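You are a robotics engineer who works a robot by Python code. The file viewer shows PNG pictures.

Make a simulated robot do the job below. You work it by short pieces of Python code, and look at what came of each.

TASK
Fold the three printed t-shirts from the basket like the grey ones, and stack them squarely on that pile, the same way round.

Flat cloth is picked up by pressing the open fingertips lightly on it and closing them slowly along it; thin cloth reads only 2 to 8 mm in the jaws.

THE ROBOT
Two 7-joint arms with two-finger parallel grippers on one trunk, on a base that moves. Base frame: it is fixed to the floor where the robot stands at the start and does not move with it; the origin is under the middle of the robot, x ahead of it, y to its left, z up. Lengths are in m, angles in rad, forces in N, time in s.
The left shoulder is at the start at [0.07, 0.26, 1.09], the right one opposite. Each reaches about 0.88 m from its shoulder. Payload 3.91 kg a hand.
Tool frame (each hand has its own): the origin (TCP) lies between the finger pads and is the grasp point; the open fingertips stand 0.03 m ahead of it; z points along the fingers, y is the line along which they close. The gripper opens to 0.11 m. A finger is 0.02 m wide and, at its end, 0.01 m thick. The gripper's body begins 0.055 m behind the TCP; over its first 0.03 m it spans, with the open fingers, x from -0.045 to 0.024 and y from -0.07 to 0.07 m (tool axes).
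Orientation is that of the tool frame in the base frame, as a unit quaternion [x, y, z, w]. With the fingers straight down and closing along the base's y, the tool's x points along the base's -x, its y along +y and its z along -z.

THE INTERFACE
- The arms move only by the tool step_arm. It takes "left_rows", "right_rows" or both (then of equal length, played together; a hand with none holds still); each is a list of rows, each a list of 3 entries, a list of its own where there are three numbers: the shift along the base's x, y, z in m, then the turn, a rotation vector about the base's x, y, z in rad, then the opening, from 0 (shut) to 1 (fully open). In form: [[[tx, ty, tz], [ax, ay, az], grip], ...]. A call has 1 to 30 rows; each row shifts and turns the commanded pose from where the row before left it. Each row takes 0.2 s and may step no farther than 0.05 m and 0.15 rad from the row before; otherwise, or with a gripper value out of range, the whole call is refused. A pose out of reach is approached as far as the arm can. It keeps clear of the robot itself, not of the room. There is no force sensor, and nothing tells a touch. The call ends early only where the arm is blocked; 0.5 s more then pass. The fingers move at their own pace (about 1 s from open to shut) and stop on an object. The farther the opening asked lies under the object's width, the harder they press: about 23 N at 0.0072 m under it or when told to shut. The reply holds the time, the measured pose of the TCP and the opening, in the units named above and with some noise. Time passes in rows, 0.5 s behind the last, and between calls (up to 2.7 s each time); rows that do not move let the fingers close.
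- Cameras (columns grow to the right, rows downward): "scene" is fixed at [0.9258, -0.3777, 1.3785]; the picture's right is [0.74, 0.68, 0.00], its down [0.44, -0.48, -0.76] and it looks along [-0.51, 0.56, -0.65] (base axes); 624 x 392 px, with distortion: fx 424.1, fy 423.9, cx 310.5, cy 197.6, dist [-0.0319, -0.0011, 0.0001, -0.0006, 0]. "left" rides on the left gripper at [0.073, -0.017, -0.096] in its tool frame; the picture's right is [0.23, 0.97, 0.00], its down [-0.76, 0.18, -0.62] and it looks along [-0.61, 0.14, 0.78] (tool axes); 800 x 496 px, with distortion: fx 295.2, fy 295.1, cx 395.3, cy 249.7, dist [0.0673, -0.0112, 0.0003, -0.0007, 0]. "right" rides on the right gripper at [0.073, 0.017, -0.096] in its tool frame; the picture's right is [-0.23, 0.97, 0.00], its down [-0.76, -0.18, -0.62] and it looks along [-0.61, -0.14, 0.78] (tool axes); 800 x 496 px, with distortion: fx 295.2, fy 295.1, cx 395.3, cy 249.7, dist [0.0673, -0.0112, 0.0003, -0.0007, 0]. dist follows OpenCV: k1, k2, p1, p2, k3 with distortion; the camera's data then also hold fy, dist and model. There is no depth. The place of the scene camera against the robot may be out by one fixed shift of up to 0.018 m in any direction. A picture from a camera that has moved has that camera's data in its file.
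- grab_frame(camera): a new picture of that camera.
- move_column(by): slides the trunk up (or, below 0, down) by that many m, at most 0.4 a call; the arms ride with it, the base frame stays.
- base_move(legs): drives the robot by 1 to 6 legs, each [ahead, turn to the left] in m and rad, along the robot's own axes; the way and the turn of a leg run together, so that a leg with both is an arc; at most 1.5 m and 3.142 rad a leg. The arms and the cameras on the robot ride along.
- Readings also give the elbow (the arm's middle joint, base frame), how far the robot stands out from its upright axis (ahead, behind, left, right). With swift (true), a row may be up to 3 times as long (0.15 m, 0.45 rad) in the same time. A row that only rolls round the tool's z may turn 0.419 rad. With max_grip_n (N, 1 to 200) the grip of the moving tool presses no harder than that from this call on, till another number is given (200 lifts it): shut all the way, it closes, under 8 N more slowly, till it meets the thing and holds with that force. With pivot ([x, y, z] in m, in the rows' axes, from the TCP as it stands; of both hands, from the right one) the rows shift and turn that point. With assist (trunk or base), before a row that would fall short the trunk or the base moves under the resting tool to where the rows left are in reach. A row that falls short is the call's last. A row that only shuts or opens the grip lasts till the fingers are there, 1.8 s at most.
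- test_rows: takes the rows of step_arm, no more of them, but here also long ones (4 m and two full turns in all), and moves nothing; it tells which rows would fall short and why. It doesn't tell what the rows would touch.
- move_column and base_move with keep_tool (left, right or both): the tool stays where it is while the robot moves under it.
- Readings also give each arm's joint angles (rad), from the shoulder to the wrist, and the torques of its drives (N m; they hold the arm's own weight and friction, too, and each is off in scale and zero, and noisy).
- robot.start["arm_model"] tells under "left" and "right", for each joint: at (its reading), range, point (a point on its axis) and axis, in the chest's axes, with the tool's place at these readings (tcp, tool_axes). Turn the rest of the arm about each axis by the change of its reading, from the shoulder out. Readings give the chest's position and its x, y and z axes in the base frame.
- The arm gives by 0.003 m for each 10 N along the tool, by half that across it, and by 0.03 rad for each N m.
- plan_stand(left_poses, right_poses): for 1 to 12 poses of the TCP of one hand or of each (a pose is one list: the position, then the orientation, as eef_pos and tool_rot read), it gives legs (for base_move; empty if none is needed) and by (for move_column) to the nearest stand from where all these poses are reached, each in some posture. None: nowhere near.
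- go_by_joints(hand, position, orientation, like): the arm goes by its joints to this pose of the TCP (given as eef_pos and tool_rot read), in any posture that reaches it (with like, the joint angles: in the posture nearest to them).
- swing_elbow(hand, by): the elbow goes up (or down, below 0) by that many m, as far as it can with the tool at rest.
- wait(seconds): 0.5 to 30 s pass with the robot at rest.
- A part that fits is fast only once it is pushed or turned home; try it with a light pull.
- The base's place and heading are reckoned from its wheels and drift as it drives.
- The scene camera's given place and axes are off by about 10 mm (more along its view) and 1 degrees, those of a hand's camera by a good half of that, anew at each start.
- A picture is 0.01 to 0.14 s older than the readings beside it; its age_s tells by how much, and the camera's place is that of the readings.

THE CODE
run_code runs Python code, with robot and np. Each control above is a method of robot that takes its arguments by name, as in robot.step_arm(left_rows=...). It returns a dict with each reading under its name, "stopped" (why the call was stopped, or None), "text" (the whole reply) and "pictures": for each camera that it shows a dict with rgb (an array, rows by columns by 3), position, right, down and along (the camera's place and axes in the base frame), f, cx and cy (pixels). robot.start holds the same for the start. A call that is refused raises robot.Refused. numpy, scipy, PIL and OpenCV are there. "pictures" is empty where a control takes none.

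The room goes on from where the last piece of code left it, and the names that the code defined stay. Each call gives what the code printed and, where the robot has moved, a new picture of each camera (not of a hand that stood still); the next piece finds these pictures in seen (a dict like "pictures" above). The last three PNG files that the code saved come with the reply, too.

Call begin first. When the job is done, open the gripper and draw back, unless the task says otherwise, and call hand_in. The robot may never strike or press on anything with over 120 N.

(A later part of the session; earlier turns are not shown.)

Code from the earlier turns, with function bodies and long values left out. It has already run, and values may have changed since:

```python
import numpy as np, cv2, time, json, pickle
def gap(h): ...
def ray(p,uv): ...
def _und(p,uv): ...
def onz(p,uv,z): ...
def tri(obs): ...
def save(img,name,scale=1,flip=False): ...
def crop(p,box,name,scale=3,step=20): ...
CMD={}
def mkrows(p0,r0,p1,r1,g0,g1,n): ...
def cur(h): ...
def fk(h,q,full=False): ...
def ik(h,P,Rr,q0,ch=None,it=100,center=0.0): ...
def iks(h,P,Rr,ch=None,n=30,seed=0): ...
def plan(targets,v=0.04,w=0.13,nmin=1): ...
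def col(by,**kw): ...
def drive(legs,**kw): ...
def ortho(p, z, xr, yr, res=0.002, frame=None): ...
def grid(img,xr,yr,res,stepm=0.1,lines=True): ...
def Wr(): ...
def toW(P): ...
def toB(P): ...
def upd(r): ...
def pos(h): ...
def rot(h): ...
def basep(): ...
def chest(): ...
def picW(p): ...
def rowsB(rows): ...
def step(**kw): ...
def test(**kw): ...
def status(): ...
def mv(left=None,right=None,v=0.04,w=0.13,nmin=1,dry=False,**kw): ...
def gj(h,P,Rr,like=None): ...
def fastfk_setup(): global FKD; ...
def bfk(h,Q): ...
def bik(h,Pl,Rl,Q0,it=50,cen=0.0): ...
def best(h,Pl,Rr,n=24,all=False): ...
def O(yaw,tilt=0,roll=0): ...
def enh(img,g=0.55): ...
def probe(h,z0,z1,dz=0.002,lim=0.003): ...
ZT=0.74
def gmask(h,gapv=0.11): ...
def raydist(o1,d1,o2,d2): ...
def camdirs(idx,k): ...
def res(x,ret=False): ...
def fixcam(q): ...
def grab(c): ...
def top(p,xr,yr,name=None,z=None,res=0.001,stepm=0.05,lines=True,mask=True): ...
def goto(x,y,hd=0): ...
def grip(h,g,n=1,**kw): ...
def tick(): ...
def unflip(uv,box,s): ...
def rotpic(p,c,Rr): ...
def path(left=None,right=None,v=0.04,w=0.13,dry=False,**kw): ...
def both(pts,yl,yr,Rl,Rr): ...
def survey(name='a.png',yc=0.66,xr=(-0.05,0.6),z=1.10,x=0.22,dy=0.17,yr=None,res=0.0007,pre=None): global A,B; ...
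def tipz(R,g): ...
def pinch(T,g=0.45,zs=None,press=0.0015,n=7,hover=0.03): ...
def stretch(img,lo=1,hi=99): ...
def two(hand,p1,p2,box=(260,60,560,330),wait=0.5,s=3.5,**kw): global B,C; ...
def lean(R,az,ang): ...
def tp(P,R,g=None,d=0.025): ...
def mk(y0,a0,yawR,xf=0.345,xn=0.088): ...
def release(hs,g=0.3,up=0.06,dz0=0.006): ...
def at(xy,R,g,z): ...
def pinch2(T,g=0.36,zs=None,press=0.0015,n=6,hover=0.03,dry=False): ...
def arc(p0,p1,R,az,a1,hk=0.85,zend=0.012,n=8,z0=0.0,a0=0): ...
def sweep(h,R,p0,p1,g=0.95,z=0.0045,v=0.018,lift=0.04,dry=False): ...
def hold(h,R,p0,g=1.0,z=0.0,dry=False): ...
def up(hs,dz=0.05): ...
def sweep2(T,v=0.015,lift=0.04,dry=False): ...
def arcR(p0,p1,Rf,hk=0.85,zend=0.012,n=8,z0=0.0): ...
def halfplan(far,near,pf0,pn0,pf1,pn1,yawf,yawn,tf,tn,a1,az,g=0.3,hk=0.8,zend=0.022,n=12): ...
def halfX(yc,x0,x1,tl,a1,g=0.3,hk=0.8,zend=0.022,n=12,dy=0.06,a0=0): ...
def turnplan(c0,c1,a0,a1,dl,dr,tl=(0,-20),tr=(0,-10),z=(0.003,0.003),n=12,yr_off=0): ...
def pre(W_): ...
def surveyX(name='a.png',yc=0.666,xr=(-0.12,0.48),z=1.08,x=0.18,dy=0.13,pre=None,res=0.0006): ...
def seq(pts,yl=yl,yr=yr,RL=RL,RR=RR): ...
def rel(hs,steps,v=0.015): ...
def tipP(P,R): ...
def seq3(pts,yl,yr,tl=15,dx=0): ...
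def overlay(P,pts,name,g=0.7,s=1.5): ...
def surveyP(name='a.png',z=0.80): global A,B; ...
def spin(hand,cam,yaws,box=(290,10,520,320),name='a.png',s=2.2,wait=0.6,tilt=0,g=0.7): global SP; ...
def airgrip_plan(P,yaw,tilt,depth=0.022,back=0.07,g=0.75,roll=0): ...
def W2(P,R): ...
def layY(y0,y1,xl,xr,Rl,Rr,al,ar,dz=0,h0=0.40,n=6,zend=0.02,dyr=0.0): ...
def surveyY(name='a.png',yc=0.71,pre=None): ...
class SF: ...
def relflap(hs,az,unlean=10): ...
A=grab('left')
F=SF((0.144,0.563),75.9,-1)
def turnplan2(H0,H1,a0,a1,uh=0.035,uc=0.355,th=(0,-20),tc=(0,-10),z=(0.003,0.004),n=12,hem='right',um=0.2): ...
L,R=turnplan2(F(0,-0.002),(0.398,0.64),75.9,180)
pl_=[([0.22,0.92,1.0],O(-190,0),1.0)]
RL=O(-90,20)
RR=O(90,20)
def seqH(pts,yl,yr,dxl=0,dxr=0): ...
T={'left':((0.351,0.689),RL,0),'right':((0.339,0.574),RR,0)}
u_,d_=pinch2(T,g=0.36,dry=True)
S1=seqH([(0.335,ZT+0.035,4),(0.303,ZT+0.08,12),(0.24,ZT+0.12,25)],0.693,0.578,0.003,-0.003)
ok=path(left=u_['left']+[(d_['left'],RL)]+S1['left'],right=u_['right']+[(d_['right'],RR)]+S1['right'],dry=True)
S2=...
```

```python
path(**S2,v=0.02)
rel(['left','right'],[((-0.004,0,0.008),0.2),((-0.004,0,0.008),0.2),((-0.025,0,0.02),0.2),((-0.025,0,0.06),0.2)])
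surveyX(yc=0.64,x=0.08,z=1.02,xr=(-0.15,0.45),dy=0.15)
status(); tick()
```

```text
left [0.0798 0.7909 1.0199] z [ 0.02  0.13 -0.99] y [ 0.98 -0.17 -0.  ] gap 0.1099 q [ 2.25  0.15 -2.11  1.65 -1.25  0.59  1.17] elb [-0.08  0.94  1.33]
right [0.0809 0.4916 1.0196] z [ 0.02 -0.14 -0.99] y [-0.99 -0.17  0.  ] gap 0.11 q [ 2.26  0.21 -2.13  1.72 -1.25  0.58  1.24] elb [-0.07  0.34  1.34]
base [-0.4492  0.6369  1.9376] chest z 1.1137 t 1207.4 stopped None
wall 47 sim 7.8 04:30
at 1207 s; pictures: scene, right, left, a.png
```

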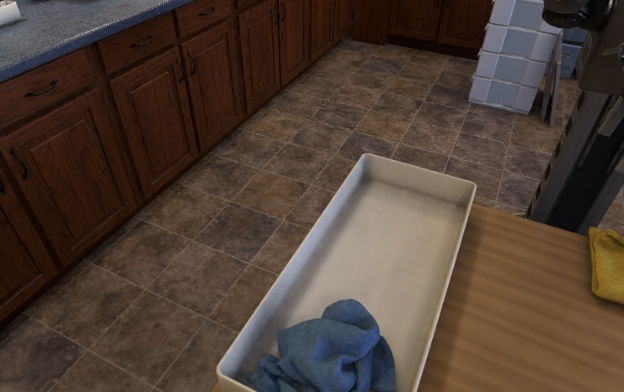

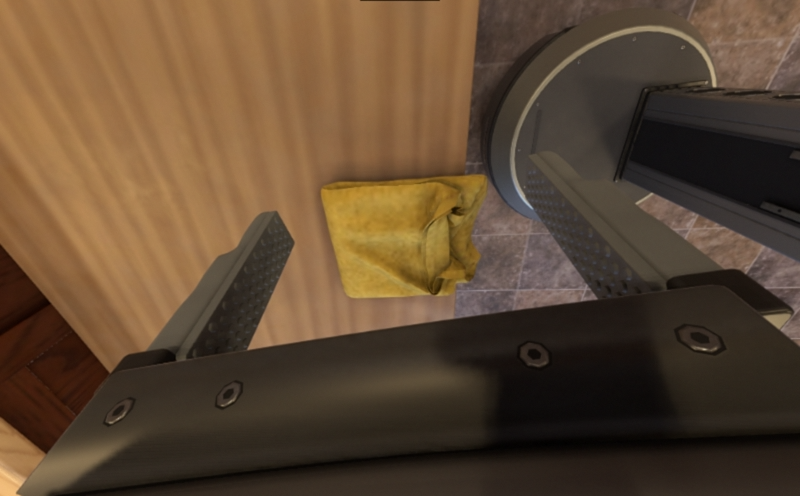

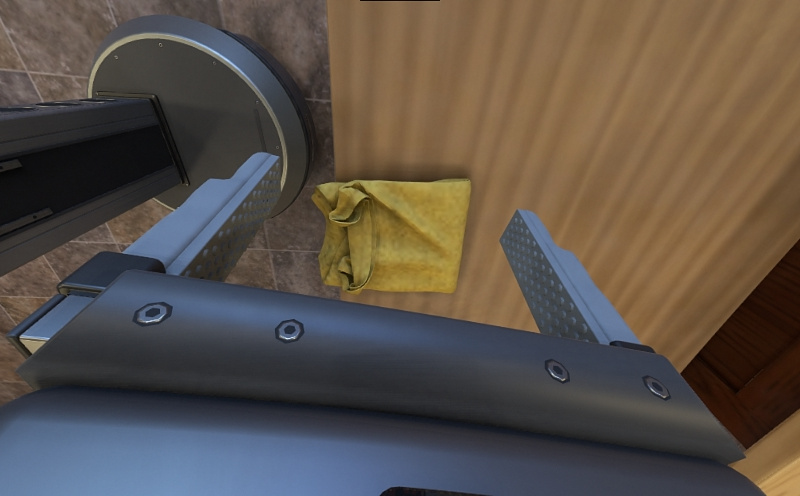

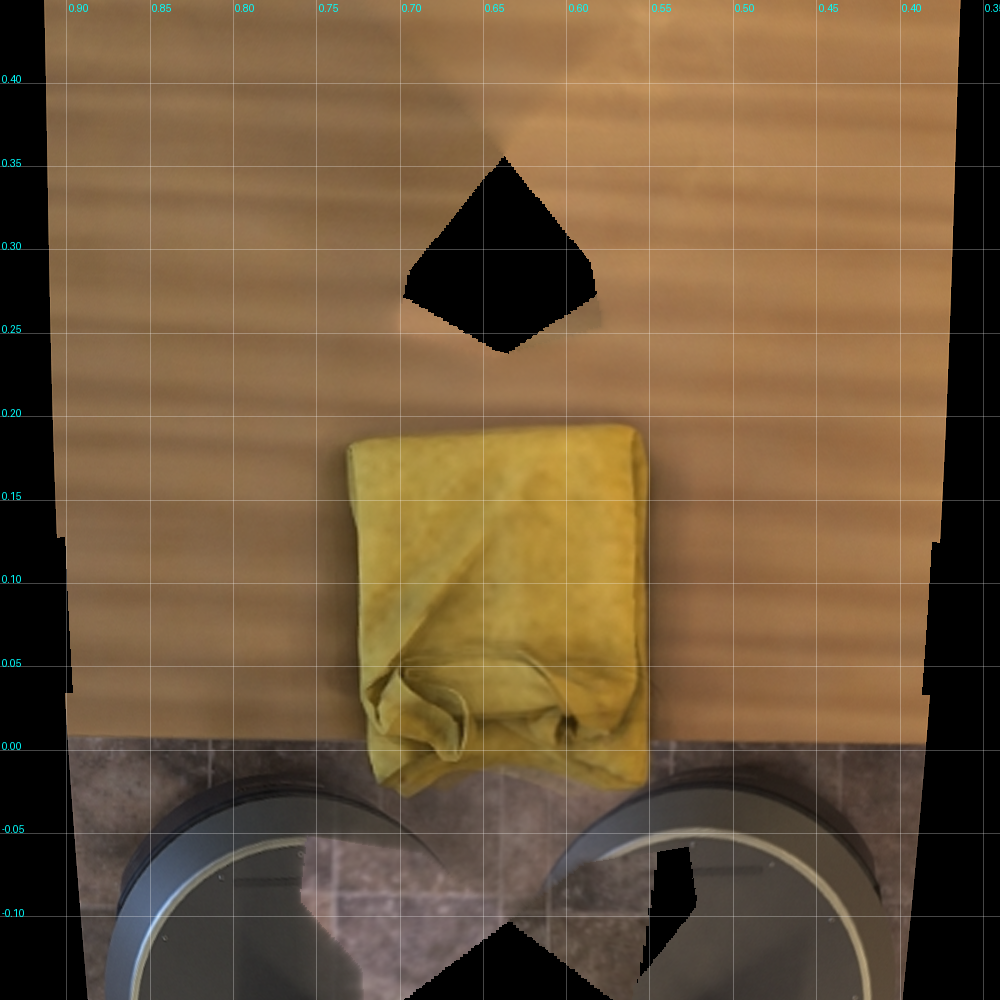

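```python
def flathem(yc,xa=0.165,x0=0.078,g=0.8):
    path(left=[([0.12,yc+0.10,0.90],O(-140,5),1.0)],right=[([0.03,yc-0.14,0.90],O(150,-15),g)],v=0.048,w=0.145)
    hold('left',O(-180,0),(xa,yc),g=0.9,z=0.007)
    Rr=O(180,-28)
    Wp=[(at((x0-0.01,yc),Rr,g,ZT+0.08),Rr,g),(at((x0,yc),Rr,g,ZT+0.035),Rr,g),(at((x0,yc),Rr,g,ZT+0.019),Rr,g),(at((0.02,yc),Rr,g,ZT+0.014),Rr,g),(at((-0.03,yc),Rr,g,ZT+0.012),Rr,g),(at((-0.04,yc),Rr,g,ZT+0.06),Rr,g)]
    if path(right=Wp,dry=True): return path(right=Wp,v=[0.048,0.025,0.01,0.012,0.012,0.025],w=0.145)
flathem(0.64)
B=grab('right'); top(B,(-0.1,0.15),(0.5,0.78),'a.png',res=0.0004,z=0.752)
status(); tick()
```

```text
14 rows; every row is in reach
left [0.166  0.6397 0.779 ] z [ 0.  0. -1.] y [-0. -1. -0.] gap 0.0989 q [ 1.64 -0.28 -2.23  0.8  -1.09  0.5  -0.42] elb [-0.03  0.78  1.12]
right [-0.0541  0.6404  0.8326] z [ 0.47  0.   -0.88] y [ 0. -1. -0.] gap 0.0881 q [ 1.94 -0.32 -2.08  2.21 -1.26 -0.36  0.96] elb [-0.04  0.53  1.22]
base [-0.4492  0.6369  1.9376] chest z 1.1121 t 1216.3 stopped None
wall 58 sim 8.9 04:31
at 1216 s; pictures: scene, right, left, a.png
```

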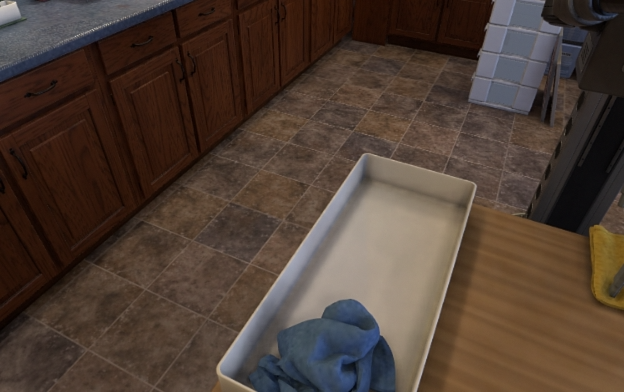

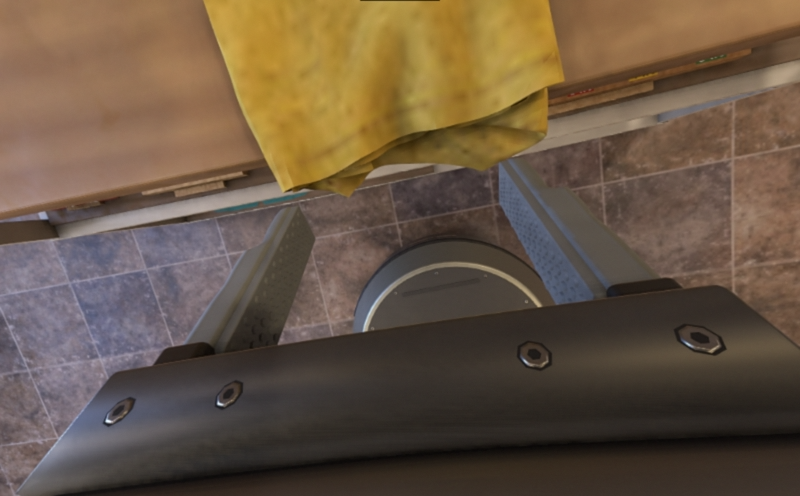

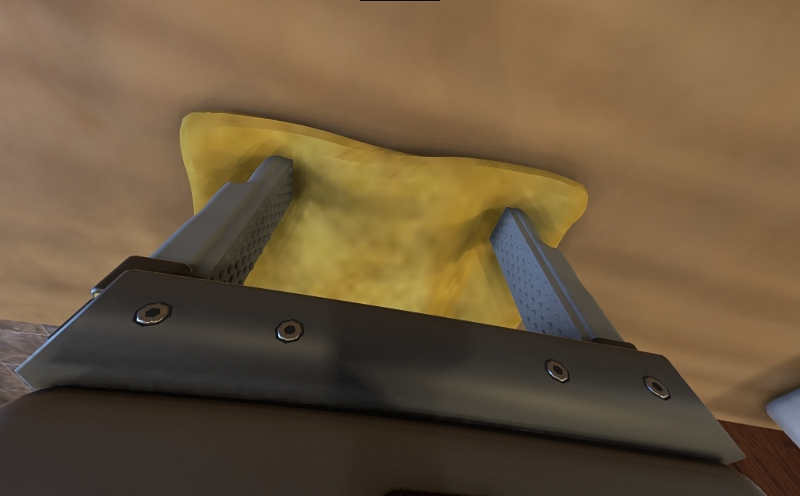

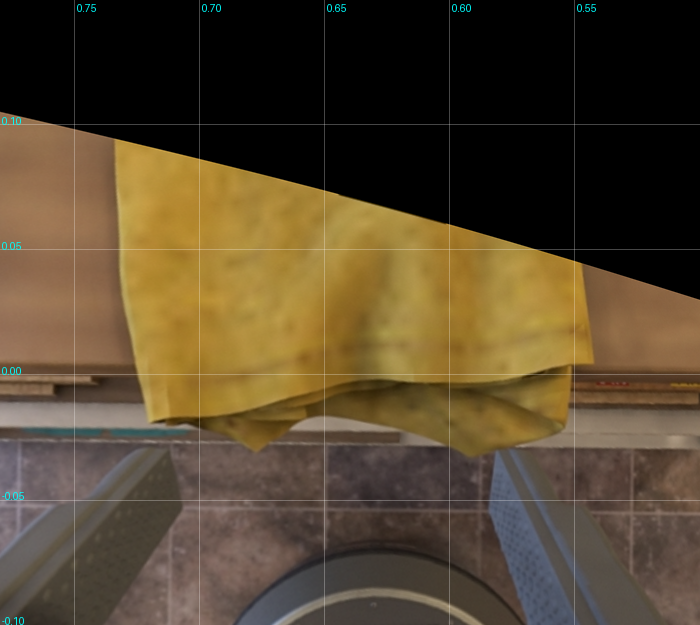

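```python
path(left=[(cur('left')[0]+[-0.019,0,0],O(-183,0))],v=0.006)
up(['left'],0.05)
surveyX(yc=0.64,x=0.08,z=1.02,xr=(-0.15,0.45),dy=0.15,pre=[([0.12,0.76,0.92],O(-140,0),1.0),([0.0,0.53,0.92],O(140,-10),1.0)])
status(); tick()
```

```text
left [0.0808 0.7922 1.0219] z [ 0.02  0.14 -0.99] y [ 0.98 -0.17 -0.  ] gap 0.1098 q [ 2.25  0.15 -2.1   1.65 -1.27  0.58  1.16] elb [-0.08  0.94  1.34]
right [0.0807 0.491  1.0212] z [ 0.02 -0.14 -0.99] y [-0.98 -0.18  0.  ] gap 0.1101 q [ 2.28  0.2  -2.15  1.72 -1.22  0.59  1.24] elb [-0.07  0.34  1.34]
base [-0.4492  0.6369  1.9376] chest z 1.1148 t 1222.1 stopped None
wall 46 sim 5.8 04:31
at 1222 s; pictures: scene, right, left, a.png
```

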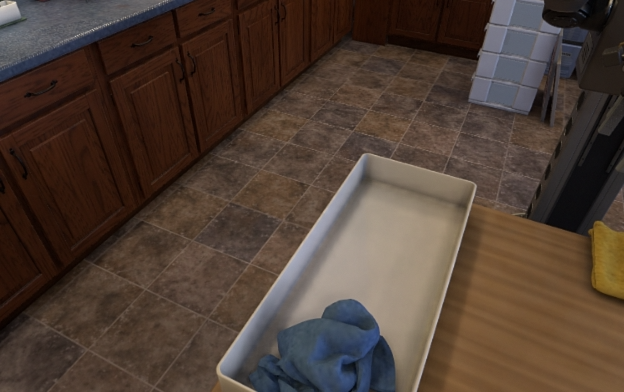

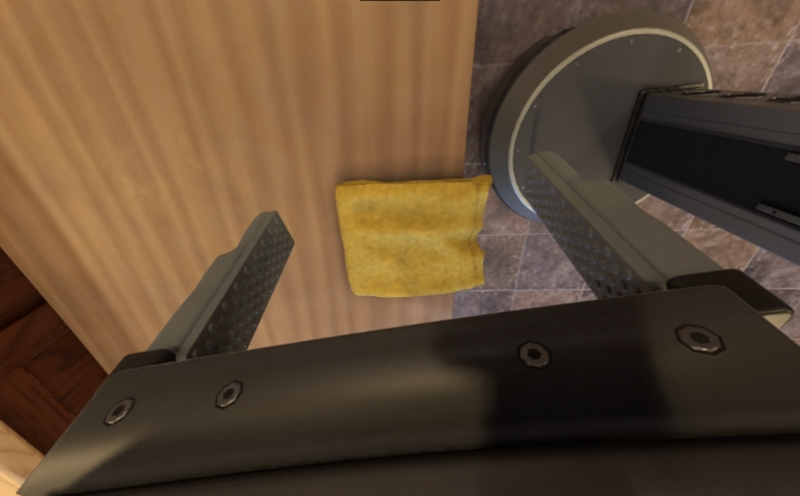

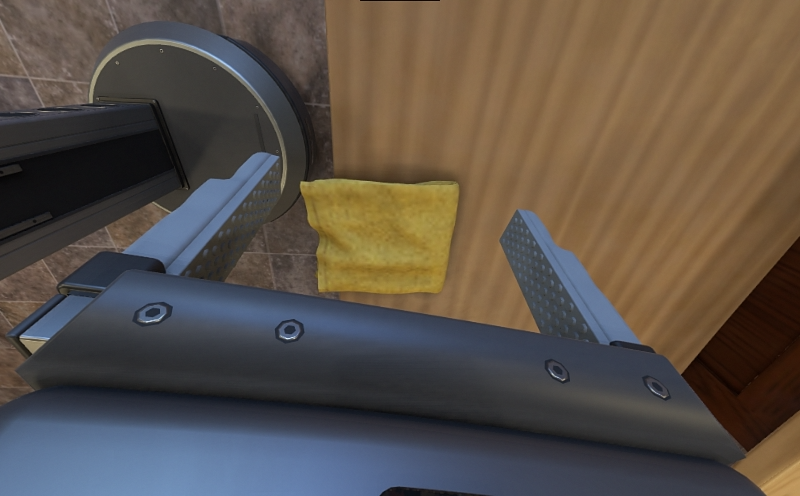

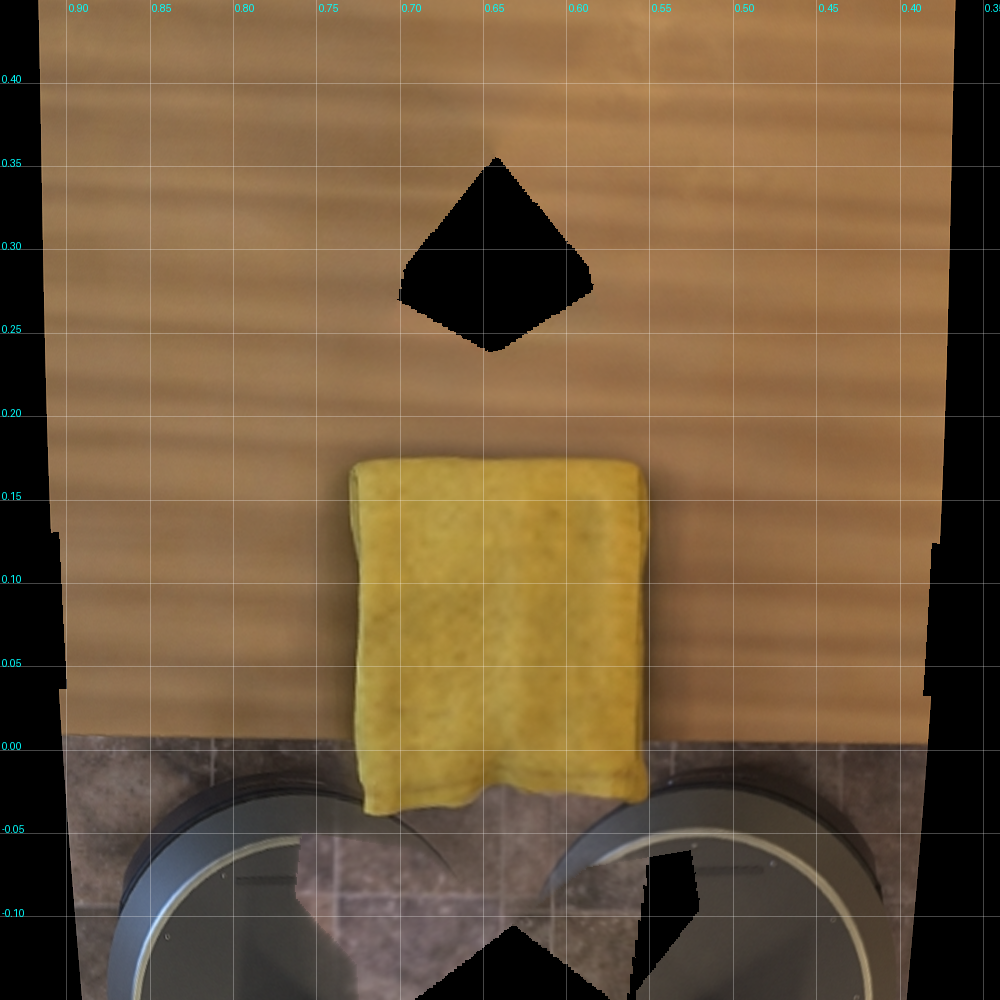

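```python
def front_of(yc):
    global A,B
    path(left=[([0.05,yc+0.15,0.92],O(-95,20),1.0)],right=[([0.05,yc-0.15,0.92],O(95,20),1.0)],v=0.048)
    b=basep(); drive([[-(b[0]+0.64),0]])
    S=seq3([(-0.08,0.90,45,1.0),(-0.08,0.90,85,1.0)],yc+0.06,yc-0.06)
    if not path(**S,dry=True): return
    path(**S,v=0.04,w=0.13)
    col(0.947-chest()[0][2]); CMD.clear()
    path(**seq3([(-0.075,0.738,85,1.0)],yc+0.06,yc-0.06),v=0.02)
    A=grab('left');B=grab('right')
    E=[(0.005,y,ZT) for y in np.arange(0.3,1.0,0.02)]
    overlay(A,E,'a.png');overlay(B,E,'b.png')
front_of(0.64)
status(); tick()
```

```text
13 rows; left hand would fall short: row 11, 12, 13 (row 11: joint 3, 5 at its end (1 is at the shoulder); short by 0.003 m and 0.07 rad; another posture of the arm reaches the last pose; with assist the robot looks for a place from which the rows are in reach)
right hand would fall short: row 11, 12, 13 (row 11: joint 3, 5 at its end (1 is at the shoulder); short by 0.004 m and 0.105 rad; another posture of the arm reaches the last pose; with assist the robot looks for a place from which the rows are in reach)
left [-0.1421  0.7834  0.9218] z [-0.03 -0.34 -0.94] y [ 1.   -0.09 -0.  ] gap 0.1098 q [ 1.96  0.54 -1.98  1.9  -0.92  0.35  1.31] elb [-0.26  1.07  1.23]
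right [-0.143   0.484   0.9214] z [-0.03  0.34 -0.94] y [-1.   -0.09 -0.  ] gap 0.1101 q [ 2.    0.59 -2.05  1.97 -0.87  0.32  1.38] elb [-0.25  0.19  1.24]
base [-0.6376  0.6294  1.9949] chest z 1.1136 t 1225.9 stopped None
wall 15 sim 3.8 04:32
at 1226 s; pictures: scene, right, left
```

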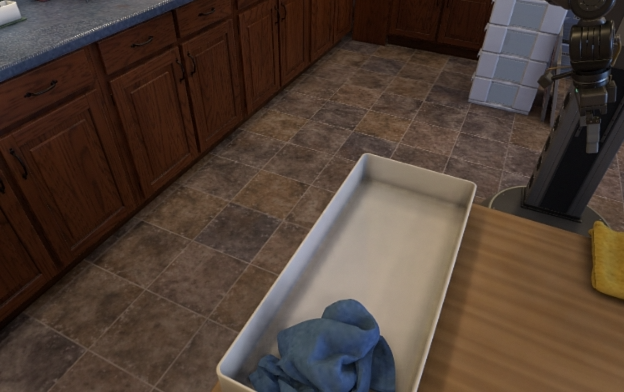

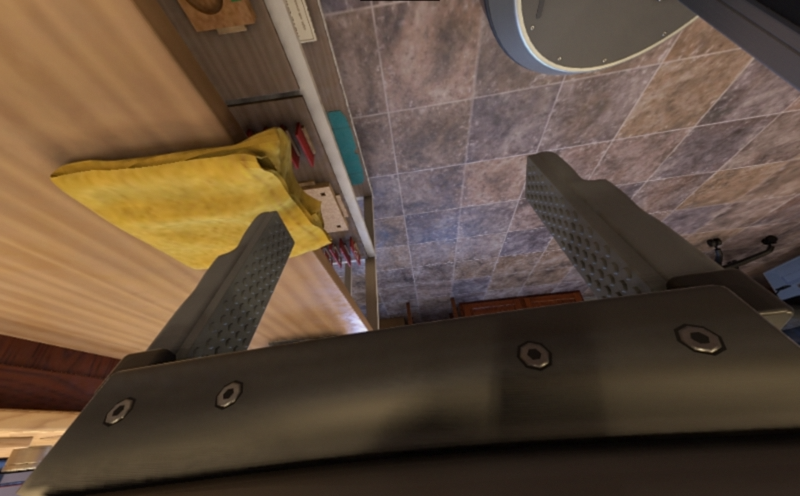

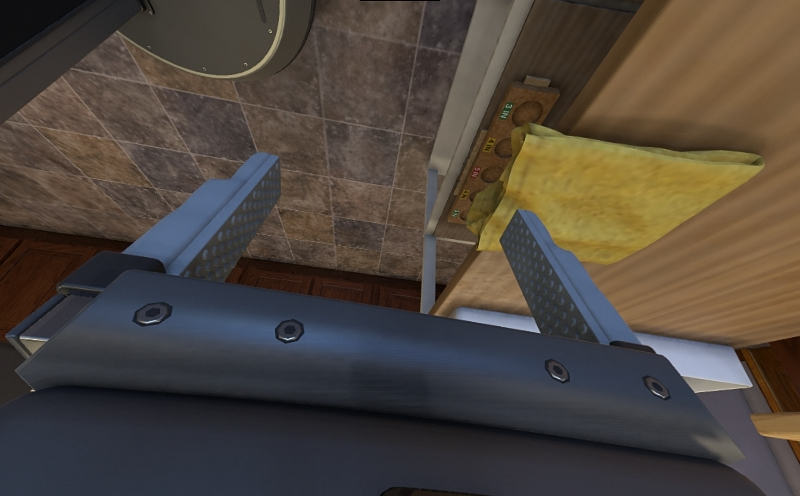

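```python
def front_of2(yc):
    global A,B
    S=seq3([(-0.075,0.85,38,1.0),(-0.065,0.79,60,1.0),(-0.078,0.90,85,1.0)],yc+0.06,yc-0.06)
    if not path(**S,dry=True): return
    if not path(**S,v=0.04,w=0.13): return
    col(0.947-chest()[0][2]); CMD.clear()
    path(**seq3([(-0.075,0.738,85,1.0)],yc+0.06,yc-0.06),v=0.02)
    A=grab('left');B=grab('right')
    E=[(0.005,y,ZT) for y in np.arange(0.3,1.0,0.02)]
    overlay(A,E,'a.png');overlay(B,E,'b.png')
front_of2(0.64)
status(); tick()
```

```text
13 rows; left hand would fall short: row 10 (row 10: joint 3 at its end (1 is at the shoulder); short by 0.008 m and 0.035 rad; another posture of the arm reaches the last pose; with assist the robot looks for a place from which the rows are in reach)
left [-0.1421  0.7834  0.9218] z [-0.03 -0.34 -0.94] y [ 1.   -0.09 -0.  ] gap 0.1098 q [ 1.96  0.54 -1.98  1.9  -0.92  0.35  1.31] elb [-0.26  1.07  1.23]
right [-0.143   0.484   0.9214] z [-0.03  0.34 -0.94] y [-1.   -0.09 -0.  ] gap 0.1101 q [ 2.    0.59 -2.05  1.97 -0.87  0.32  1.38] elb [-0.25  0.19  1.24]
base [-0.6376  0.6294  1.9949] chest z 1.1136 t 1225.9 stopped None
wall 55 sim 0.0 04:33
at 1226 s; pictures: scene
```

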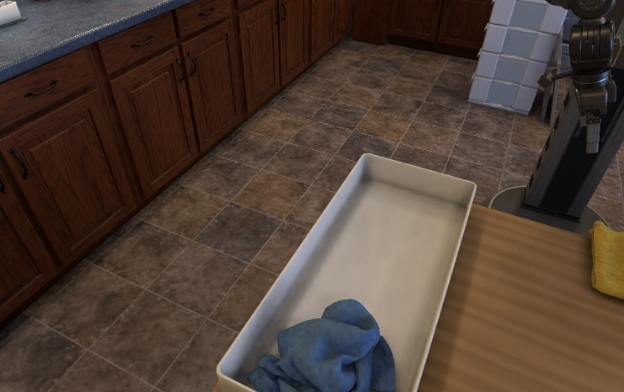

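```python
yc=0.64
for nm,pts,tl in [('a',[(-0.075,0.85,38,1.0),(-0.065,0.90,60,1.0),(-0.078,0.94,85,1.0)],15),
               ('b',[(-0.075,0.85,38,1.0),(-0.065,0.82,58,1.0),(-0.078,0.92,70,1.0),(-0.078,0.92,85,1.0)],15),
               ('c',[(-0.075,0.90,38,1.0),(-0.078,0.90,85,1.0)],25),
               ('d',[(-0.075,0.98,38,1.0),(-0.078,0.98,85,1.0)],15)]:
    print(nm,end=' '); path(**seq3(pts,yc+0.06,yc-0.06,tl=tl),dry=True)
```

```text
a 13 rows; left hand would fall short: row 11, 12, 13 (row 11: joint 5 at its end (1 is at the shoulder); short by 0.006 m and 0.07 rad; another posture of the arm reaches the last pose; with assist the robot looks for a place from which the rows are in reach)
right hand would fall short: row 11, 12, 13 (row 11: joint 3, 5 at its end (1 is at the shoulder); short by 0.006 m and 0.07 rad; another posture of the arm reaches the last pose; with assist the robot looks for a place from which the rows are in reach)
b 15 rows; right hand would fall short: row 12, 13, 14, 15 (row 12: joint 3, 5 at its end (1 is at the shoulder); short by 0.028 m and 0.07 rad; another posture of the arm reaches the last pose; with assist the robot looks for a place from which the rows are in reach)
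c 13 rows; right hand would fall short: row 11 (row 11: the arm can't take that pose from this posture; short by 0.003 m and 0.087 rad; another posture of the arm reaches the last pose; with assist the robot looks for a place from which the rows are in reach)
d 13 rows; left hand would fall short: row 12, 13 (row 12: joint 5 at its end (1 is at the shoulder); short by 0.003 m and 0.087 rad; another posture of the arm reaches the last pose; with assist the robot looks for a place from which the rows are in reach)
right hand would fall short: row 12, 13 (row 12: joint 5 at its end (1 is at the shoulder); short by 0.003 m and 0.122 rad; another posture of the arm reaches the last pose; with assist the robot looks for a place from which the rows are in reach)
at 1226 s; pictures: scene
```

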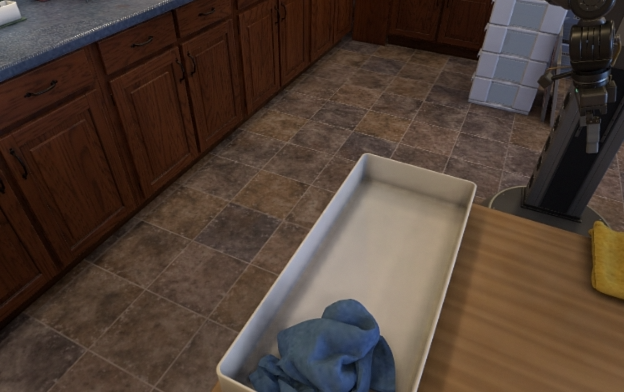

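```python
path(**seq3([(-0.075,0.85,38,1.0),(-0.065,0.79,58,1.0)],yc+0.06,yc-0.06),v=0.04,w=0.145)
status()
path(**seq3([(-0.078,0.90,85,1.0)],yc+0.06,yc-0.06),dry=True)
path(**seq3([(-0.078,0.92,80,1.0)],yc+0.06,yc-0.06),dry=True)
import inspect
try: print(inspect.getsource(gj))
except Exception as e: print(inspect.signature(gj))
```

```text
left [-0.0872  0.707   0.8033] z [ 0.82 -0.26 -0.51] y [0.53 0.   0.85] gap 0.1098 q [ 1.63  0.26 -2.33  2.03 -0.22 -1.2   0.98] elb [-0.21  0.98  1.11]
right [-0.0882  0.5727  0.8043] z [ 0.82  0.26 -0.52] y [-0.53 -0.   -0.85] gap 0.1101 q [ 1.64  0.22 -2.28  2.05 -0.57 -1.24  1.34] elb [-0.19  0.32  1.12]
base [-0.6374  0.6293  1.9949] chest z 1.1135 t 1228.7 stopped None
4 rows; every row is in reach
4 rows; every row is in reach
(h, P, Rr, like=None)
at 1229 s; pictures: scene, right, left
```

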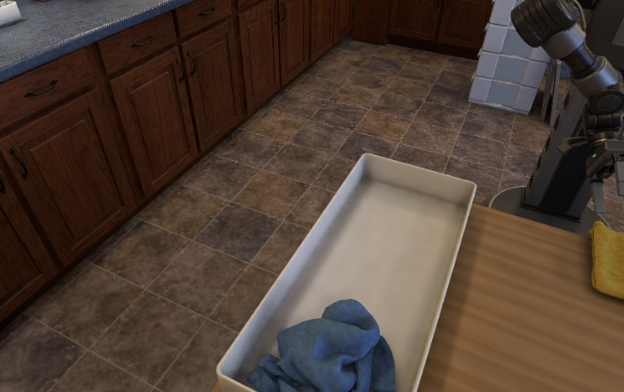

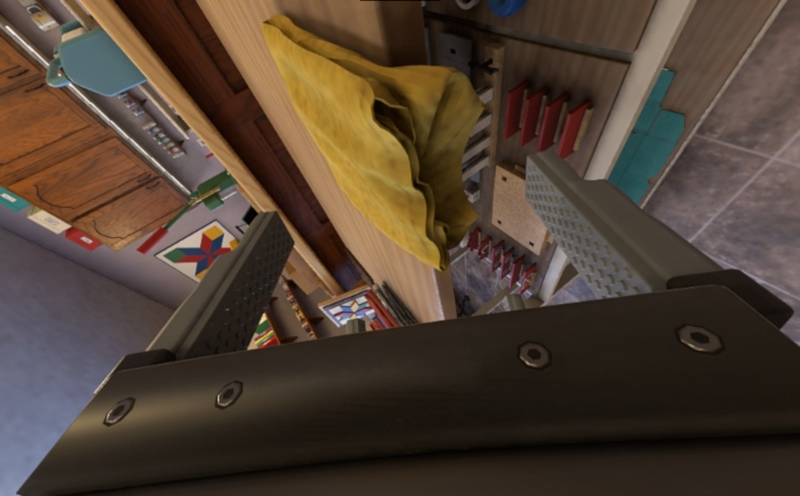

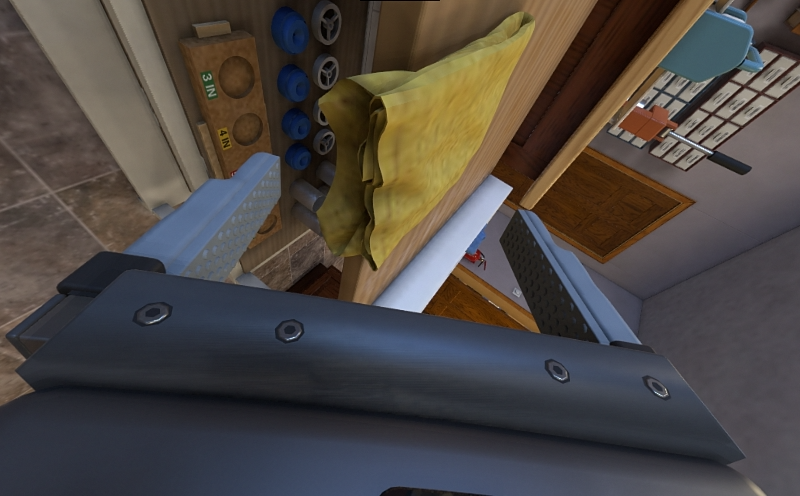

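```python
A=grab('left');B=grab('right')
print('left tip',tri([(A,(319,101)),(B,(478,215))])); print('right tip',tri([(A,(317,212)),(B,(484,106))]))
print('left hem corner',tri([(A,(381,96)),(B,(444,269))])); print('right hem corner',tri([(A,(375,269)),(B,(376,99))]))
if path(**seq3([(-0.078,0.90,85,1.0)],yc+0.06,yc-0.06),v=0.04,w=0.13):
    col(0.947-chest()[0][2]); CMD.clear()
    path(**seq3([(-0.075,0.735,85,1.0)],yc+0.06,yc-0.06),v=0.02)
    A=grab('left');B=grab('right')
    E=[(0.005,y,ZT) for y in np.arange(0.3,1.0,0.02)]+[(0.005,y,ZT-0.03) for y in np.arange(0.3,1.0,0.02)]
    overlay(A,E,'a.png');overlay(B,E,'b.png')
status(); tick()
```

```text
left tip (array([-0.0244,  0.6918,  0.7002]), [0.0001, 0.0001])
right tip (array([-0.0271,  0.5895,  0.6997]), [0.0006, 0.0006])
left hem corner (array([-0.0313,  0.7213,  0.7495]), [0.0002, 0.0002])
right hem corner (array([-0.0182,  0.5552,  0.766 ]), [0.0016, 0.0016])
left [-0.104   0.7076  0.7364] z [ 0.96 -0.27 -0.09] y [ 0.09 -0.    1.  ] gap 0.1098 q [ 1.77  0.07 -2.44  2.18 -0.55 -1.75  1.42] elb [-0.2   0.91  1.  ]
right [-0.1025  0.5723  0.7359] z [ 0.96  0.26 -0.08] y [-0.08 -0.   -1.  ] gap 0.1101 q [ 1.62  0.21 -2.21  2.2  -0.71 -1.82  1.31] elb [-0.18  0.33  0.95]
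base [-0.6374  0.6293  1.9949] chest z 0.9497 t 1234.3 stopped None
wall 79 sim 8.4 04:34
at 1234 s; pictures: scene, right, left, a.png, b.png
```

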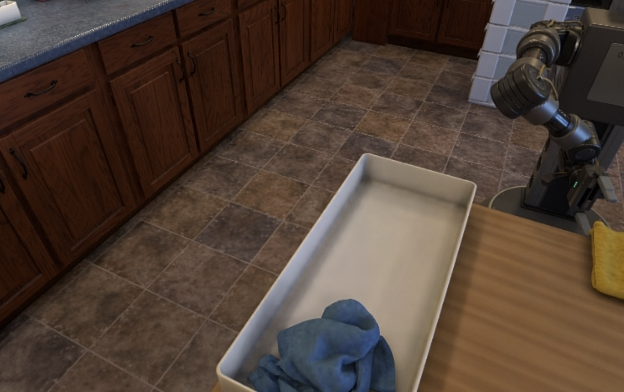

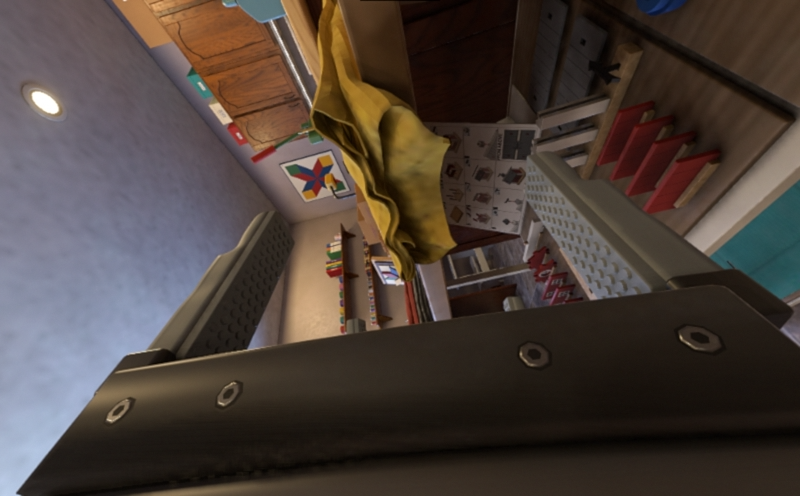

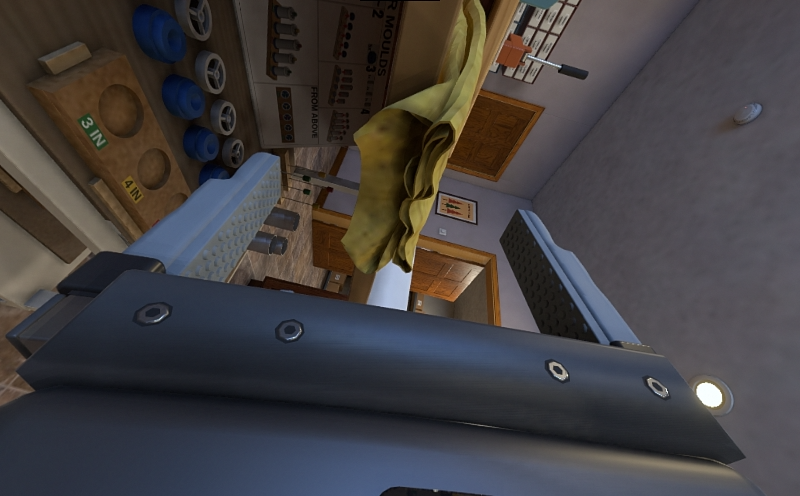

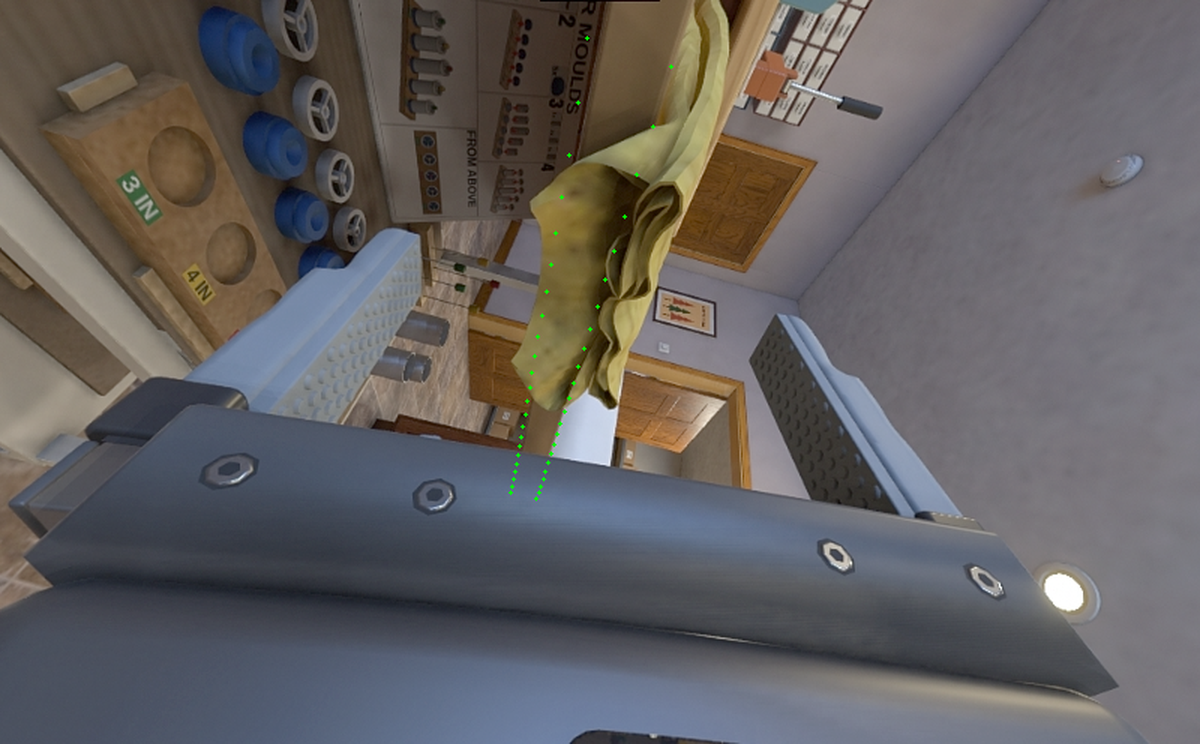

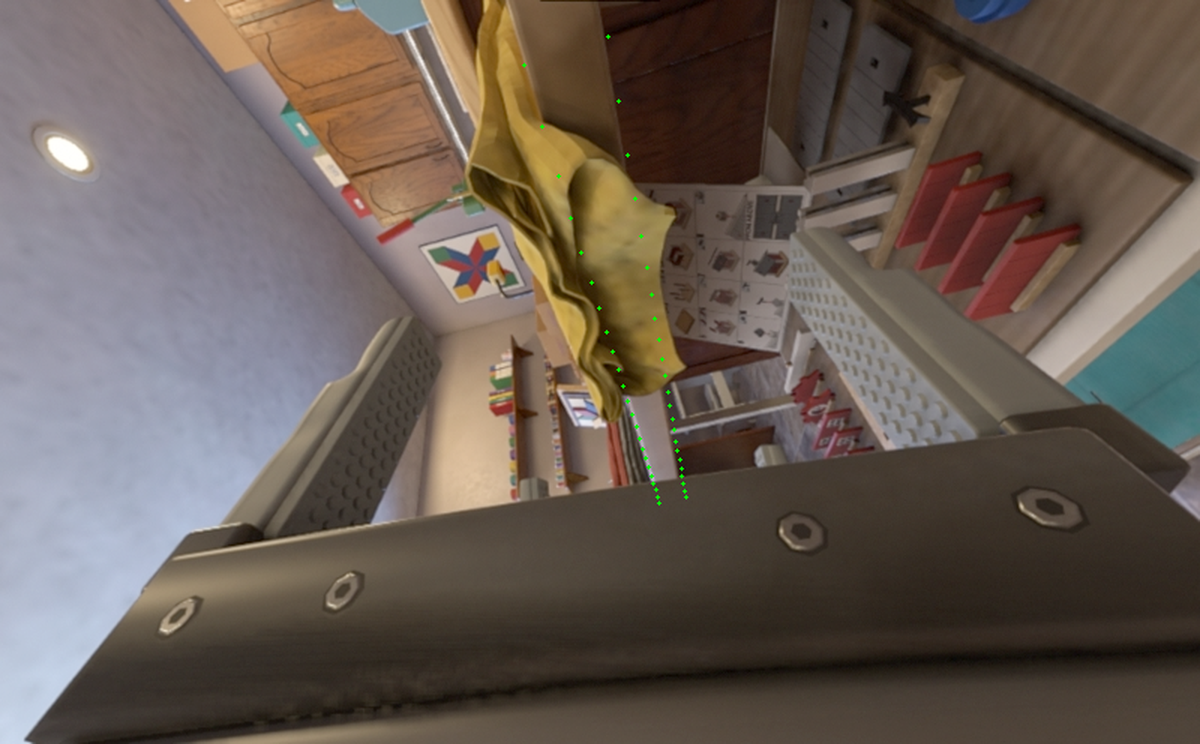

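```python
yl,yr=0.70,0.58
path(**seq3([(0.001,0.735,85,1.0)],yl,yr),v=0.015)
path(**seq3([(0.001-0.002*s,0.735+0.012*s,85,1-s) for s in np.linspace(0.1,1,10)]+[(-0.001,0.747,85,0.0)],yl,yr))
A=grab('left');B=grab('right'); save(enh(A['rgb'],0.7)[0:330,280:560],'a.png',2.5); save(enh(B['rgb'],0.7)[0:330,280:560],'b.png',2.5)
status(); tick()
```

```text
left [-0.0297  0.7067  0.7492] z [ 0.96 -0.27 -0.09] y [ 0.09 -0.    1.  ] gap 0.008 q [ 1.87 -0.13 -2.54  1.96 -1.12 -1.5   2.17] elb [-0.21  0.84  1.03]
right [-0.0315  0.5727  0.7489] z [ 0.96  0.26 -0.08] y [-0.08 -0.   -1.  ] gap 0.0077 q [ 1.83  0.05 -2.42  2.01 -0.82 -1.56  1.7 ] elb [-0.19  0.38  1.02]
base [-0.6374  0.6293  1.9949] chest z 0.9445 t 1238.9 stopped None
wall 36 sim 4.6 04:35
at 1239 s; pictures: scene, right, left, a.png, b.png
```

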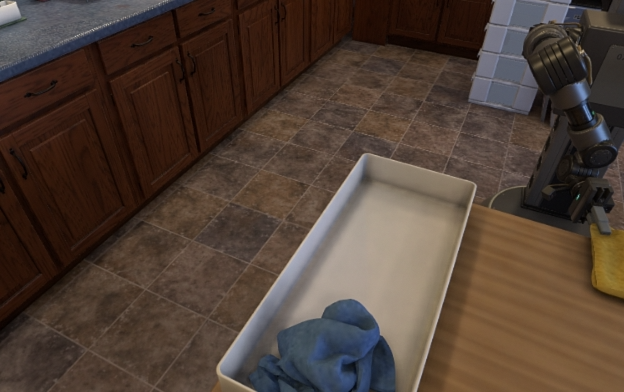

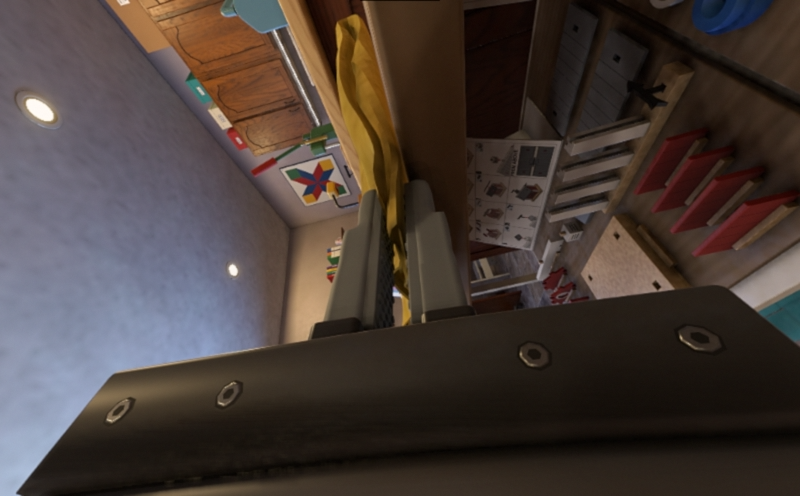

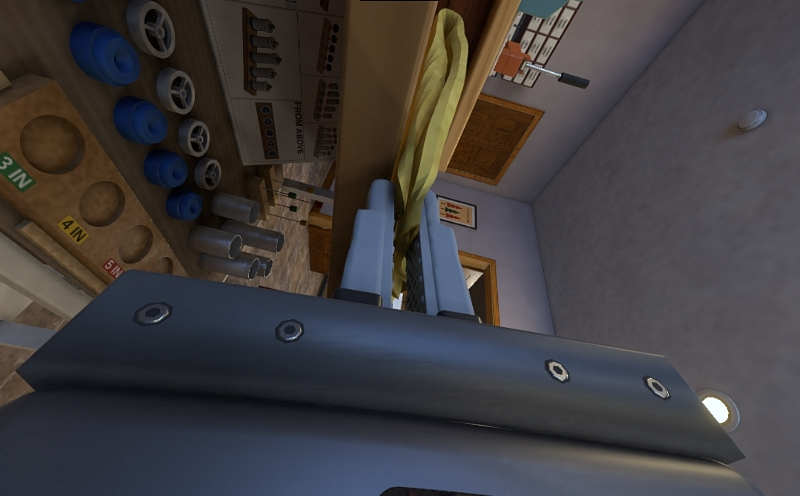

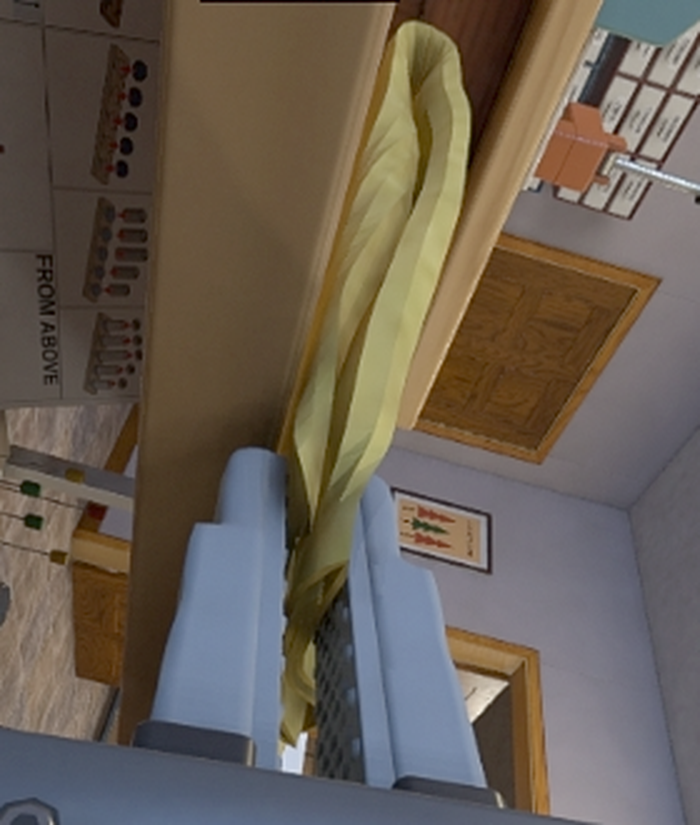

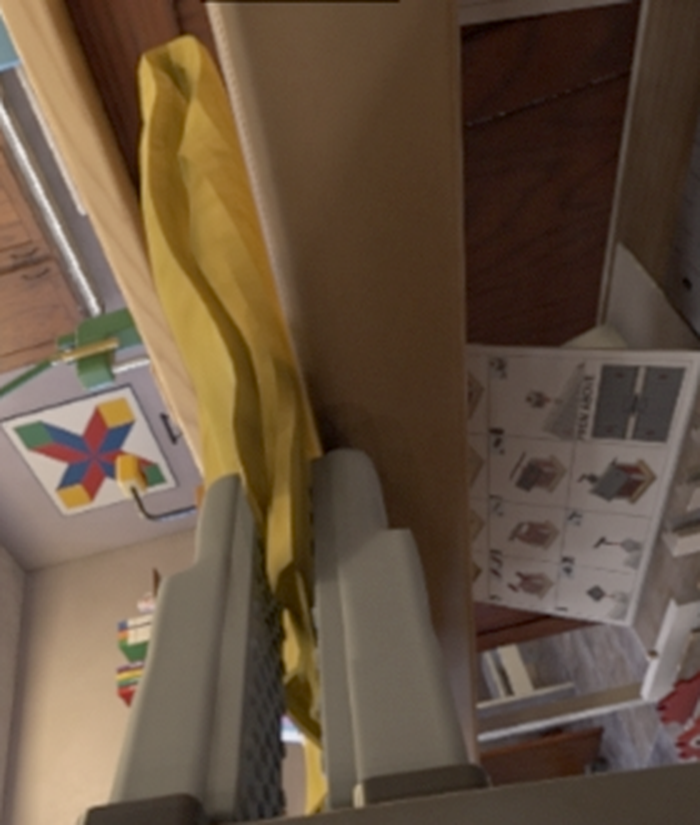

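```python
def lift_and_go(yl,yr):
    global A,B
    S=seq3([(0.0,0.80,70),(0.05,0.88,35)],yl,yr)
    if not path(**S,dry=True): return
    if not path(**S,v=0.025,w=0.1): return
    col(1.107-chest()[0][2]); CMD.clear()
    S=seq3([(-0.04,1.06,12),(-0.14,1.07,0)],yl,yr)
    if not path(**S,dry=True): return
    path(**S,v=0.025)
    print(gap('left'),gap('right'))
    b=basep()
    drive([[0,np.radians(-90-b[2])],[-(1.256-b[1]),0],[0,np.radians(90)]])
    b=basep(); print(b); drive([[-0.43-b[0],0]])
    A=grab('left');B=grab('right')
    return True
lift_and_go(yl,yr)
top([A,B],(-0.05,0.45),(1.0,1.5),'a.png',z=0.80,res=0.0005)
status(); tick()
```

```text
8 rows; left hand would fall short: row 1, 2, 3, 4, 5, 6 (row 1: joint 3 at its end (1 is at the shoulder); short by 0.013 m and 0.052 rad; another posture of the arm reaches the last pose; with assist the robot looks for a place from which the rows are in reach)
left [-0.0297  0.7067  0.7492] z [ 0.96 -0.27 -0.09] y [ 0.09 -0.    1.  ] gap 0.008 q [ 1.87 -0.13 -2.54  1.96 -1.12 -1.5   2.17] elb [-0.21  0.84  1.03]
right [-0.0315  0.5727  0.7489] z [ 0.96  0.26 -0.08] y [-0.08 -0.   -1.  ] gap 0.0077 q [ 1.83  0.05 -2.42  2.01 -0.82 -1.56  1.7 ] elb [-0.19  0.38  1.02]
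base [-0.6374  0.6293  1.9949] chest z 0.9445 t 1238.9 stopped None
wall 14 sim 0.0 04:35
at 1239 s; pictures: scene, a.png
```

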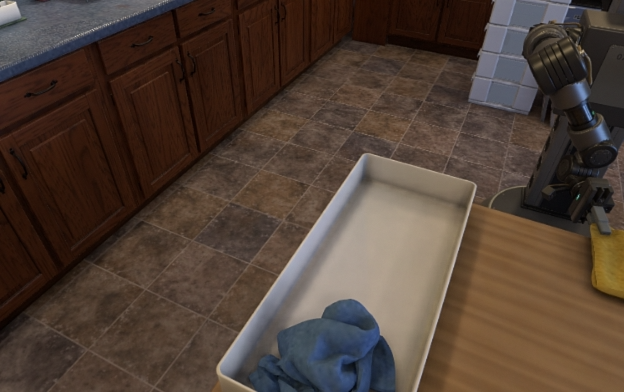

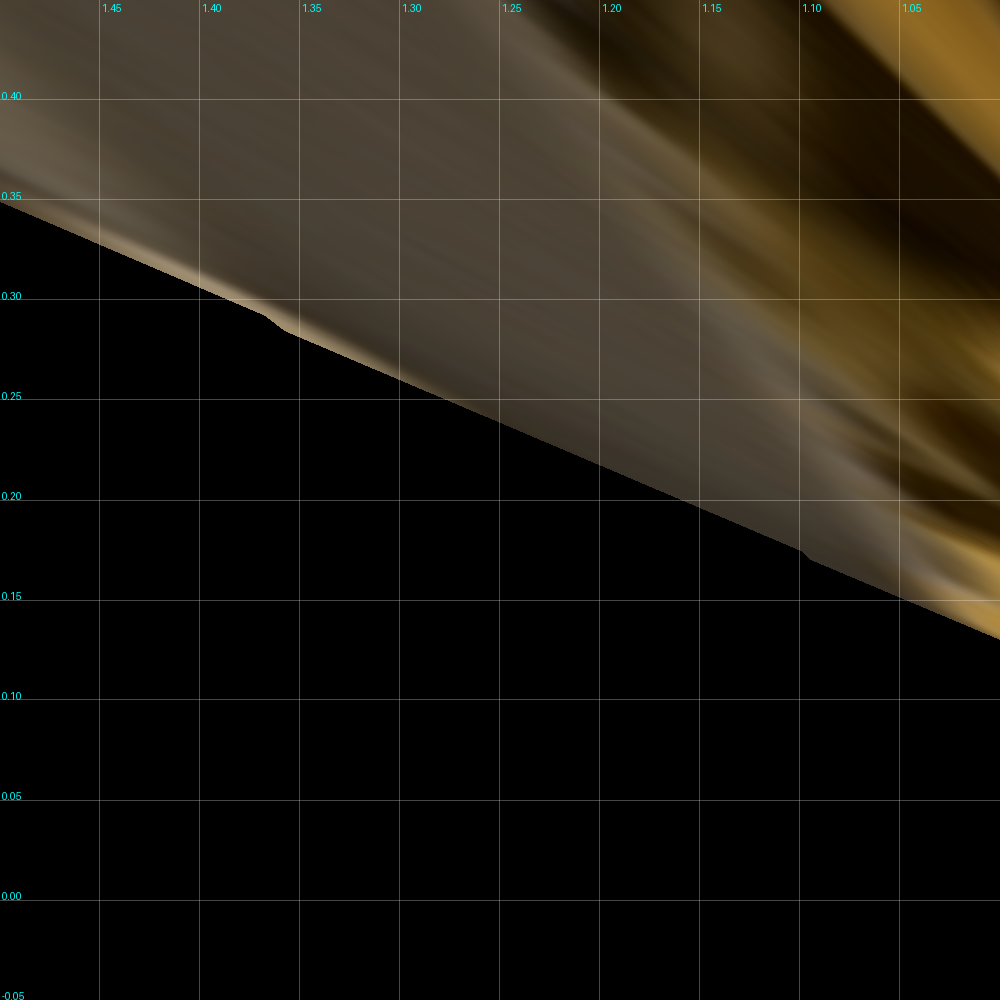

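```python
r=robot.swing_elbow(hand='left',by=-0.05); upd(r); print(r['stopped']); status()
path(**seq3([(0.0,0.80,70),(0.05,0.88,35)],yl,yr),dry=True)
```

```text
None
left [-0.0298  0.7065  0.7491] z [ 0.96 -0.26 -0.09] y [ 0.09 -0.    1.  ] gap 0.008 q [ 1.86 -0.12 -2.52  1.95 -1.19 -1.51  2.22] elb [-0.21  0.84  1.02]
right [-0.0316  0.5726  0.7489] z [ 0.96  0.26 -0.08] y [-0.08 -0.   -1.  ] gap 0.0077 q [ 1.83  0.05 -2.42  2.01 -0.82 -1.56  1.7 ] elb [-0.19  0.38  1.02]
base [-0.6374  0.6293  1.9949] chest z 0.9445 t 1240.2 stopped None
8 rows; left hand would fall short: row 1, 2, 3, 4, 5, 6 (row 1: joint 3 at its end (1 is at the shoulder); short by 0.013 m and 0.052 rad; another posture of the arm reaches the last pose; with assist the robot looks for a place from which the rows are in reach)
at 1240 s; pictures: scene
```

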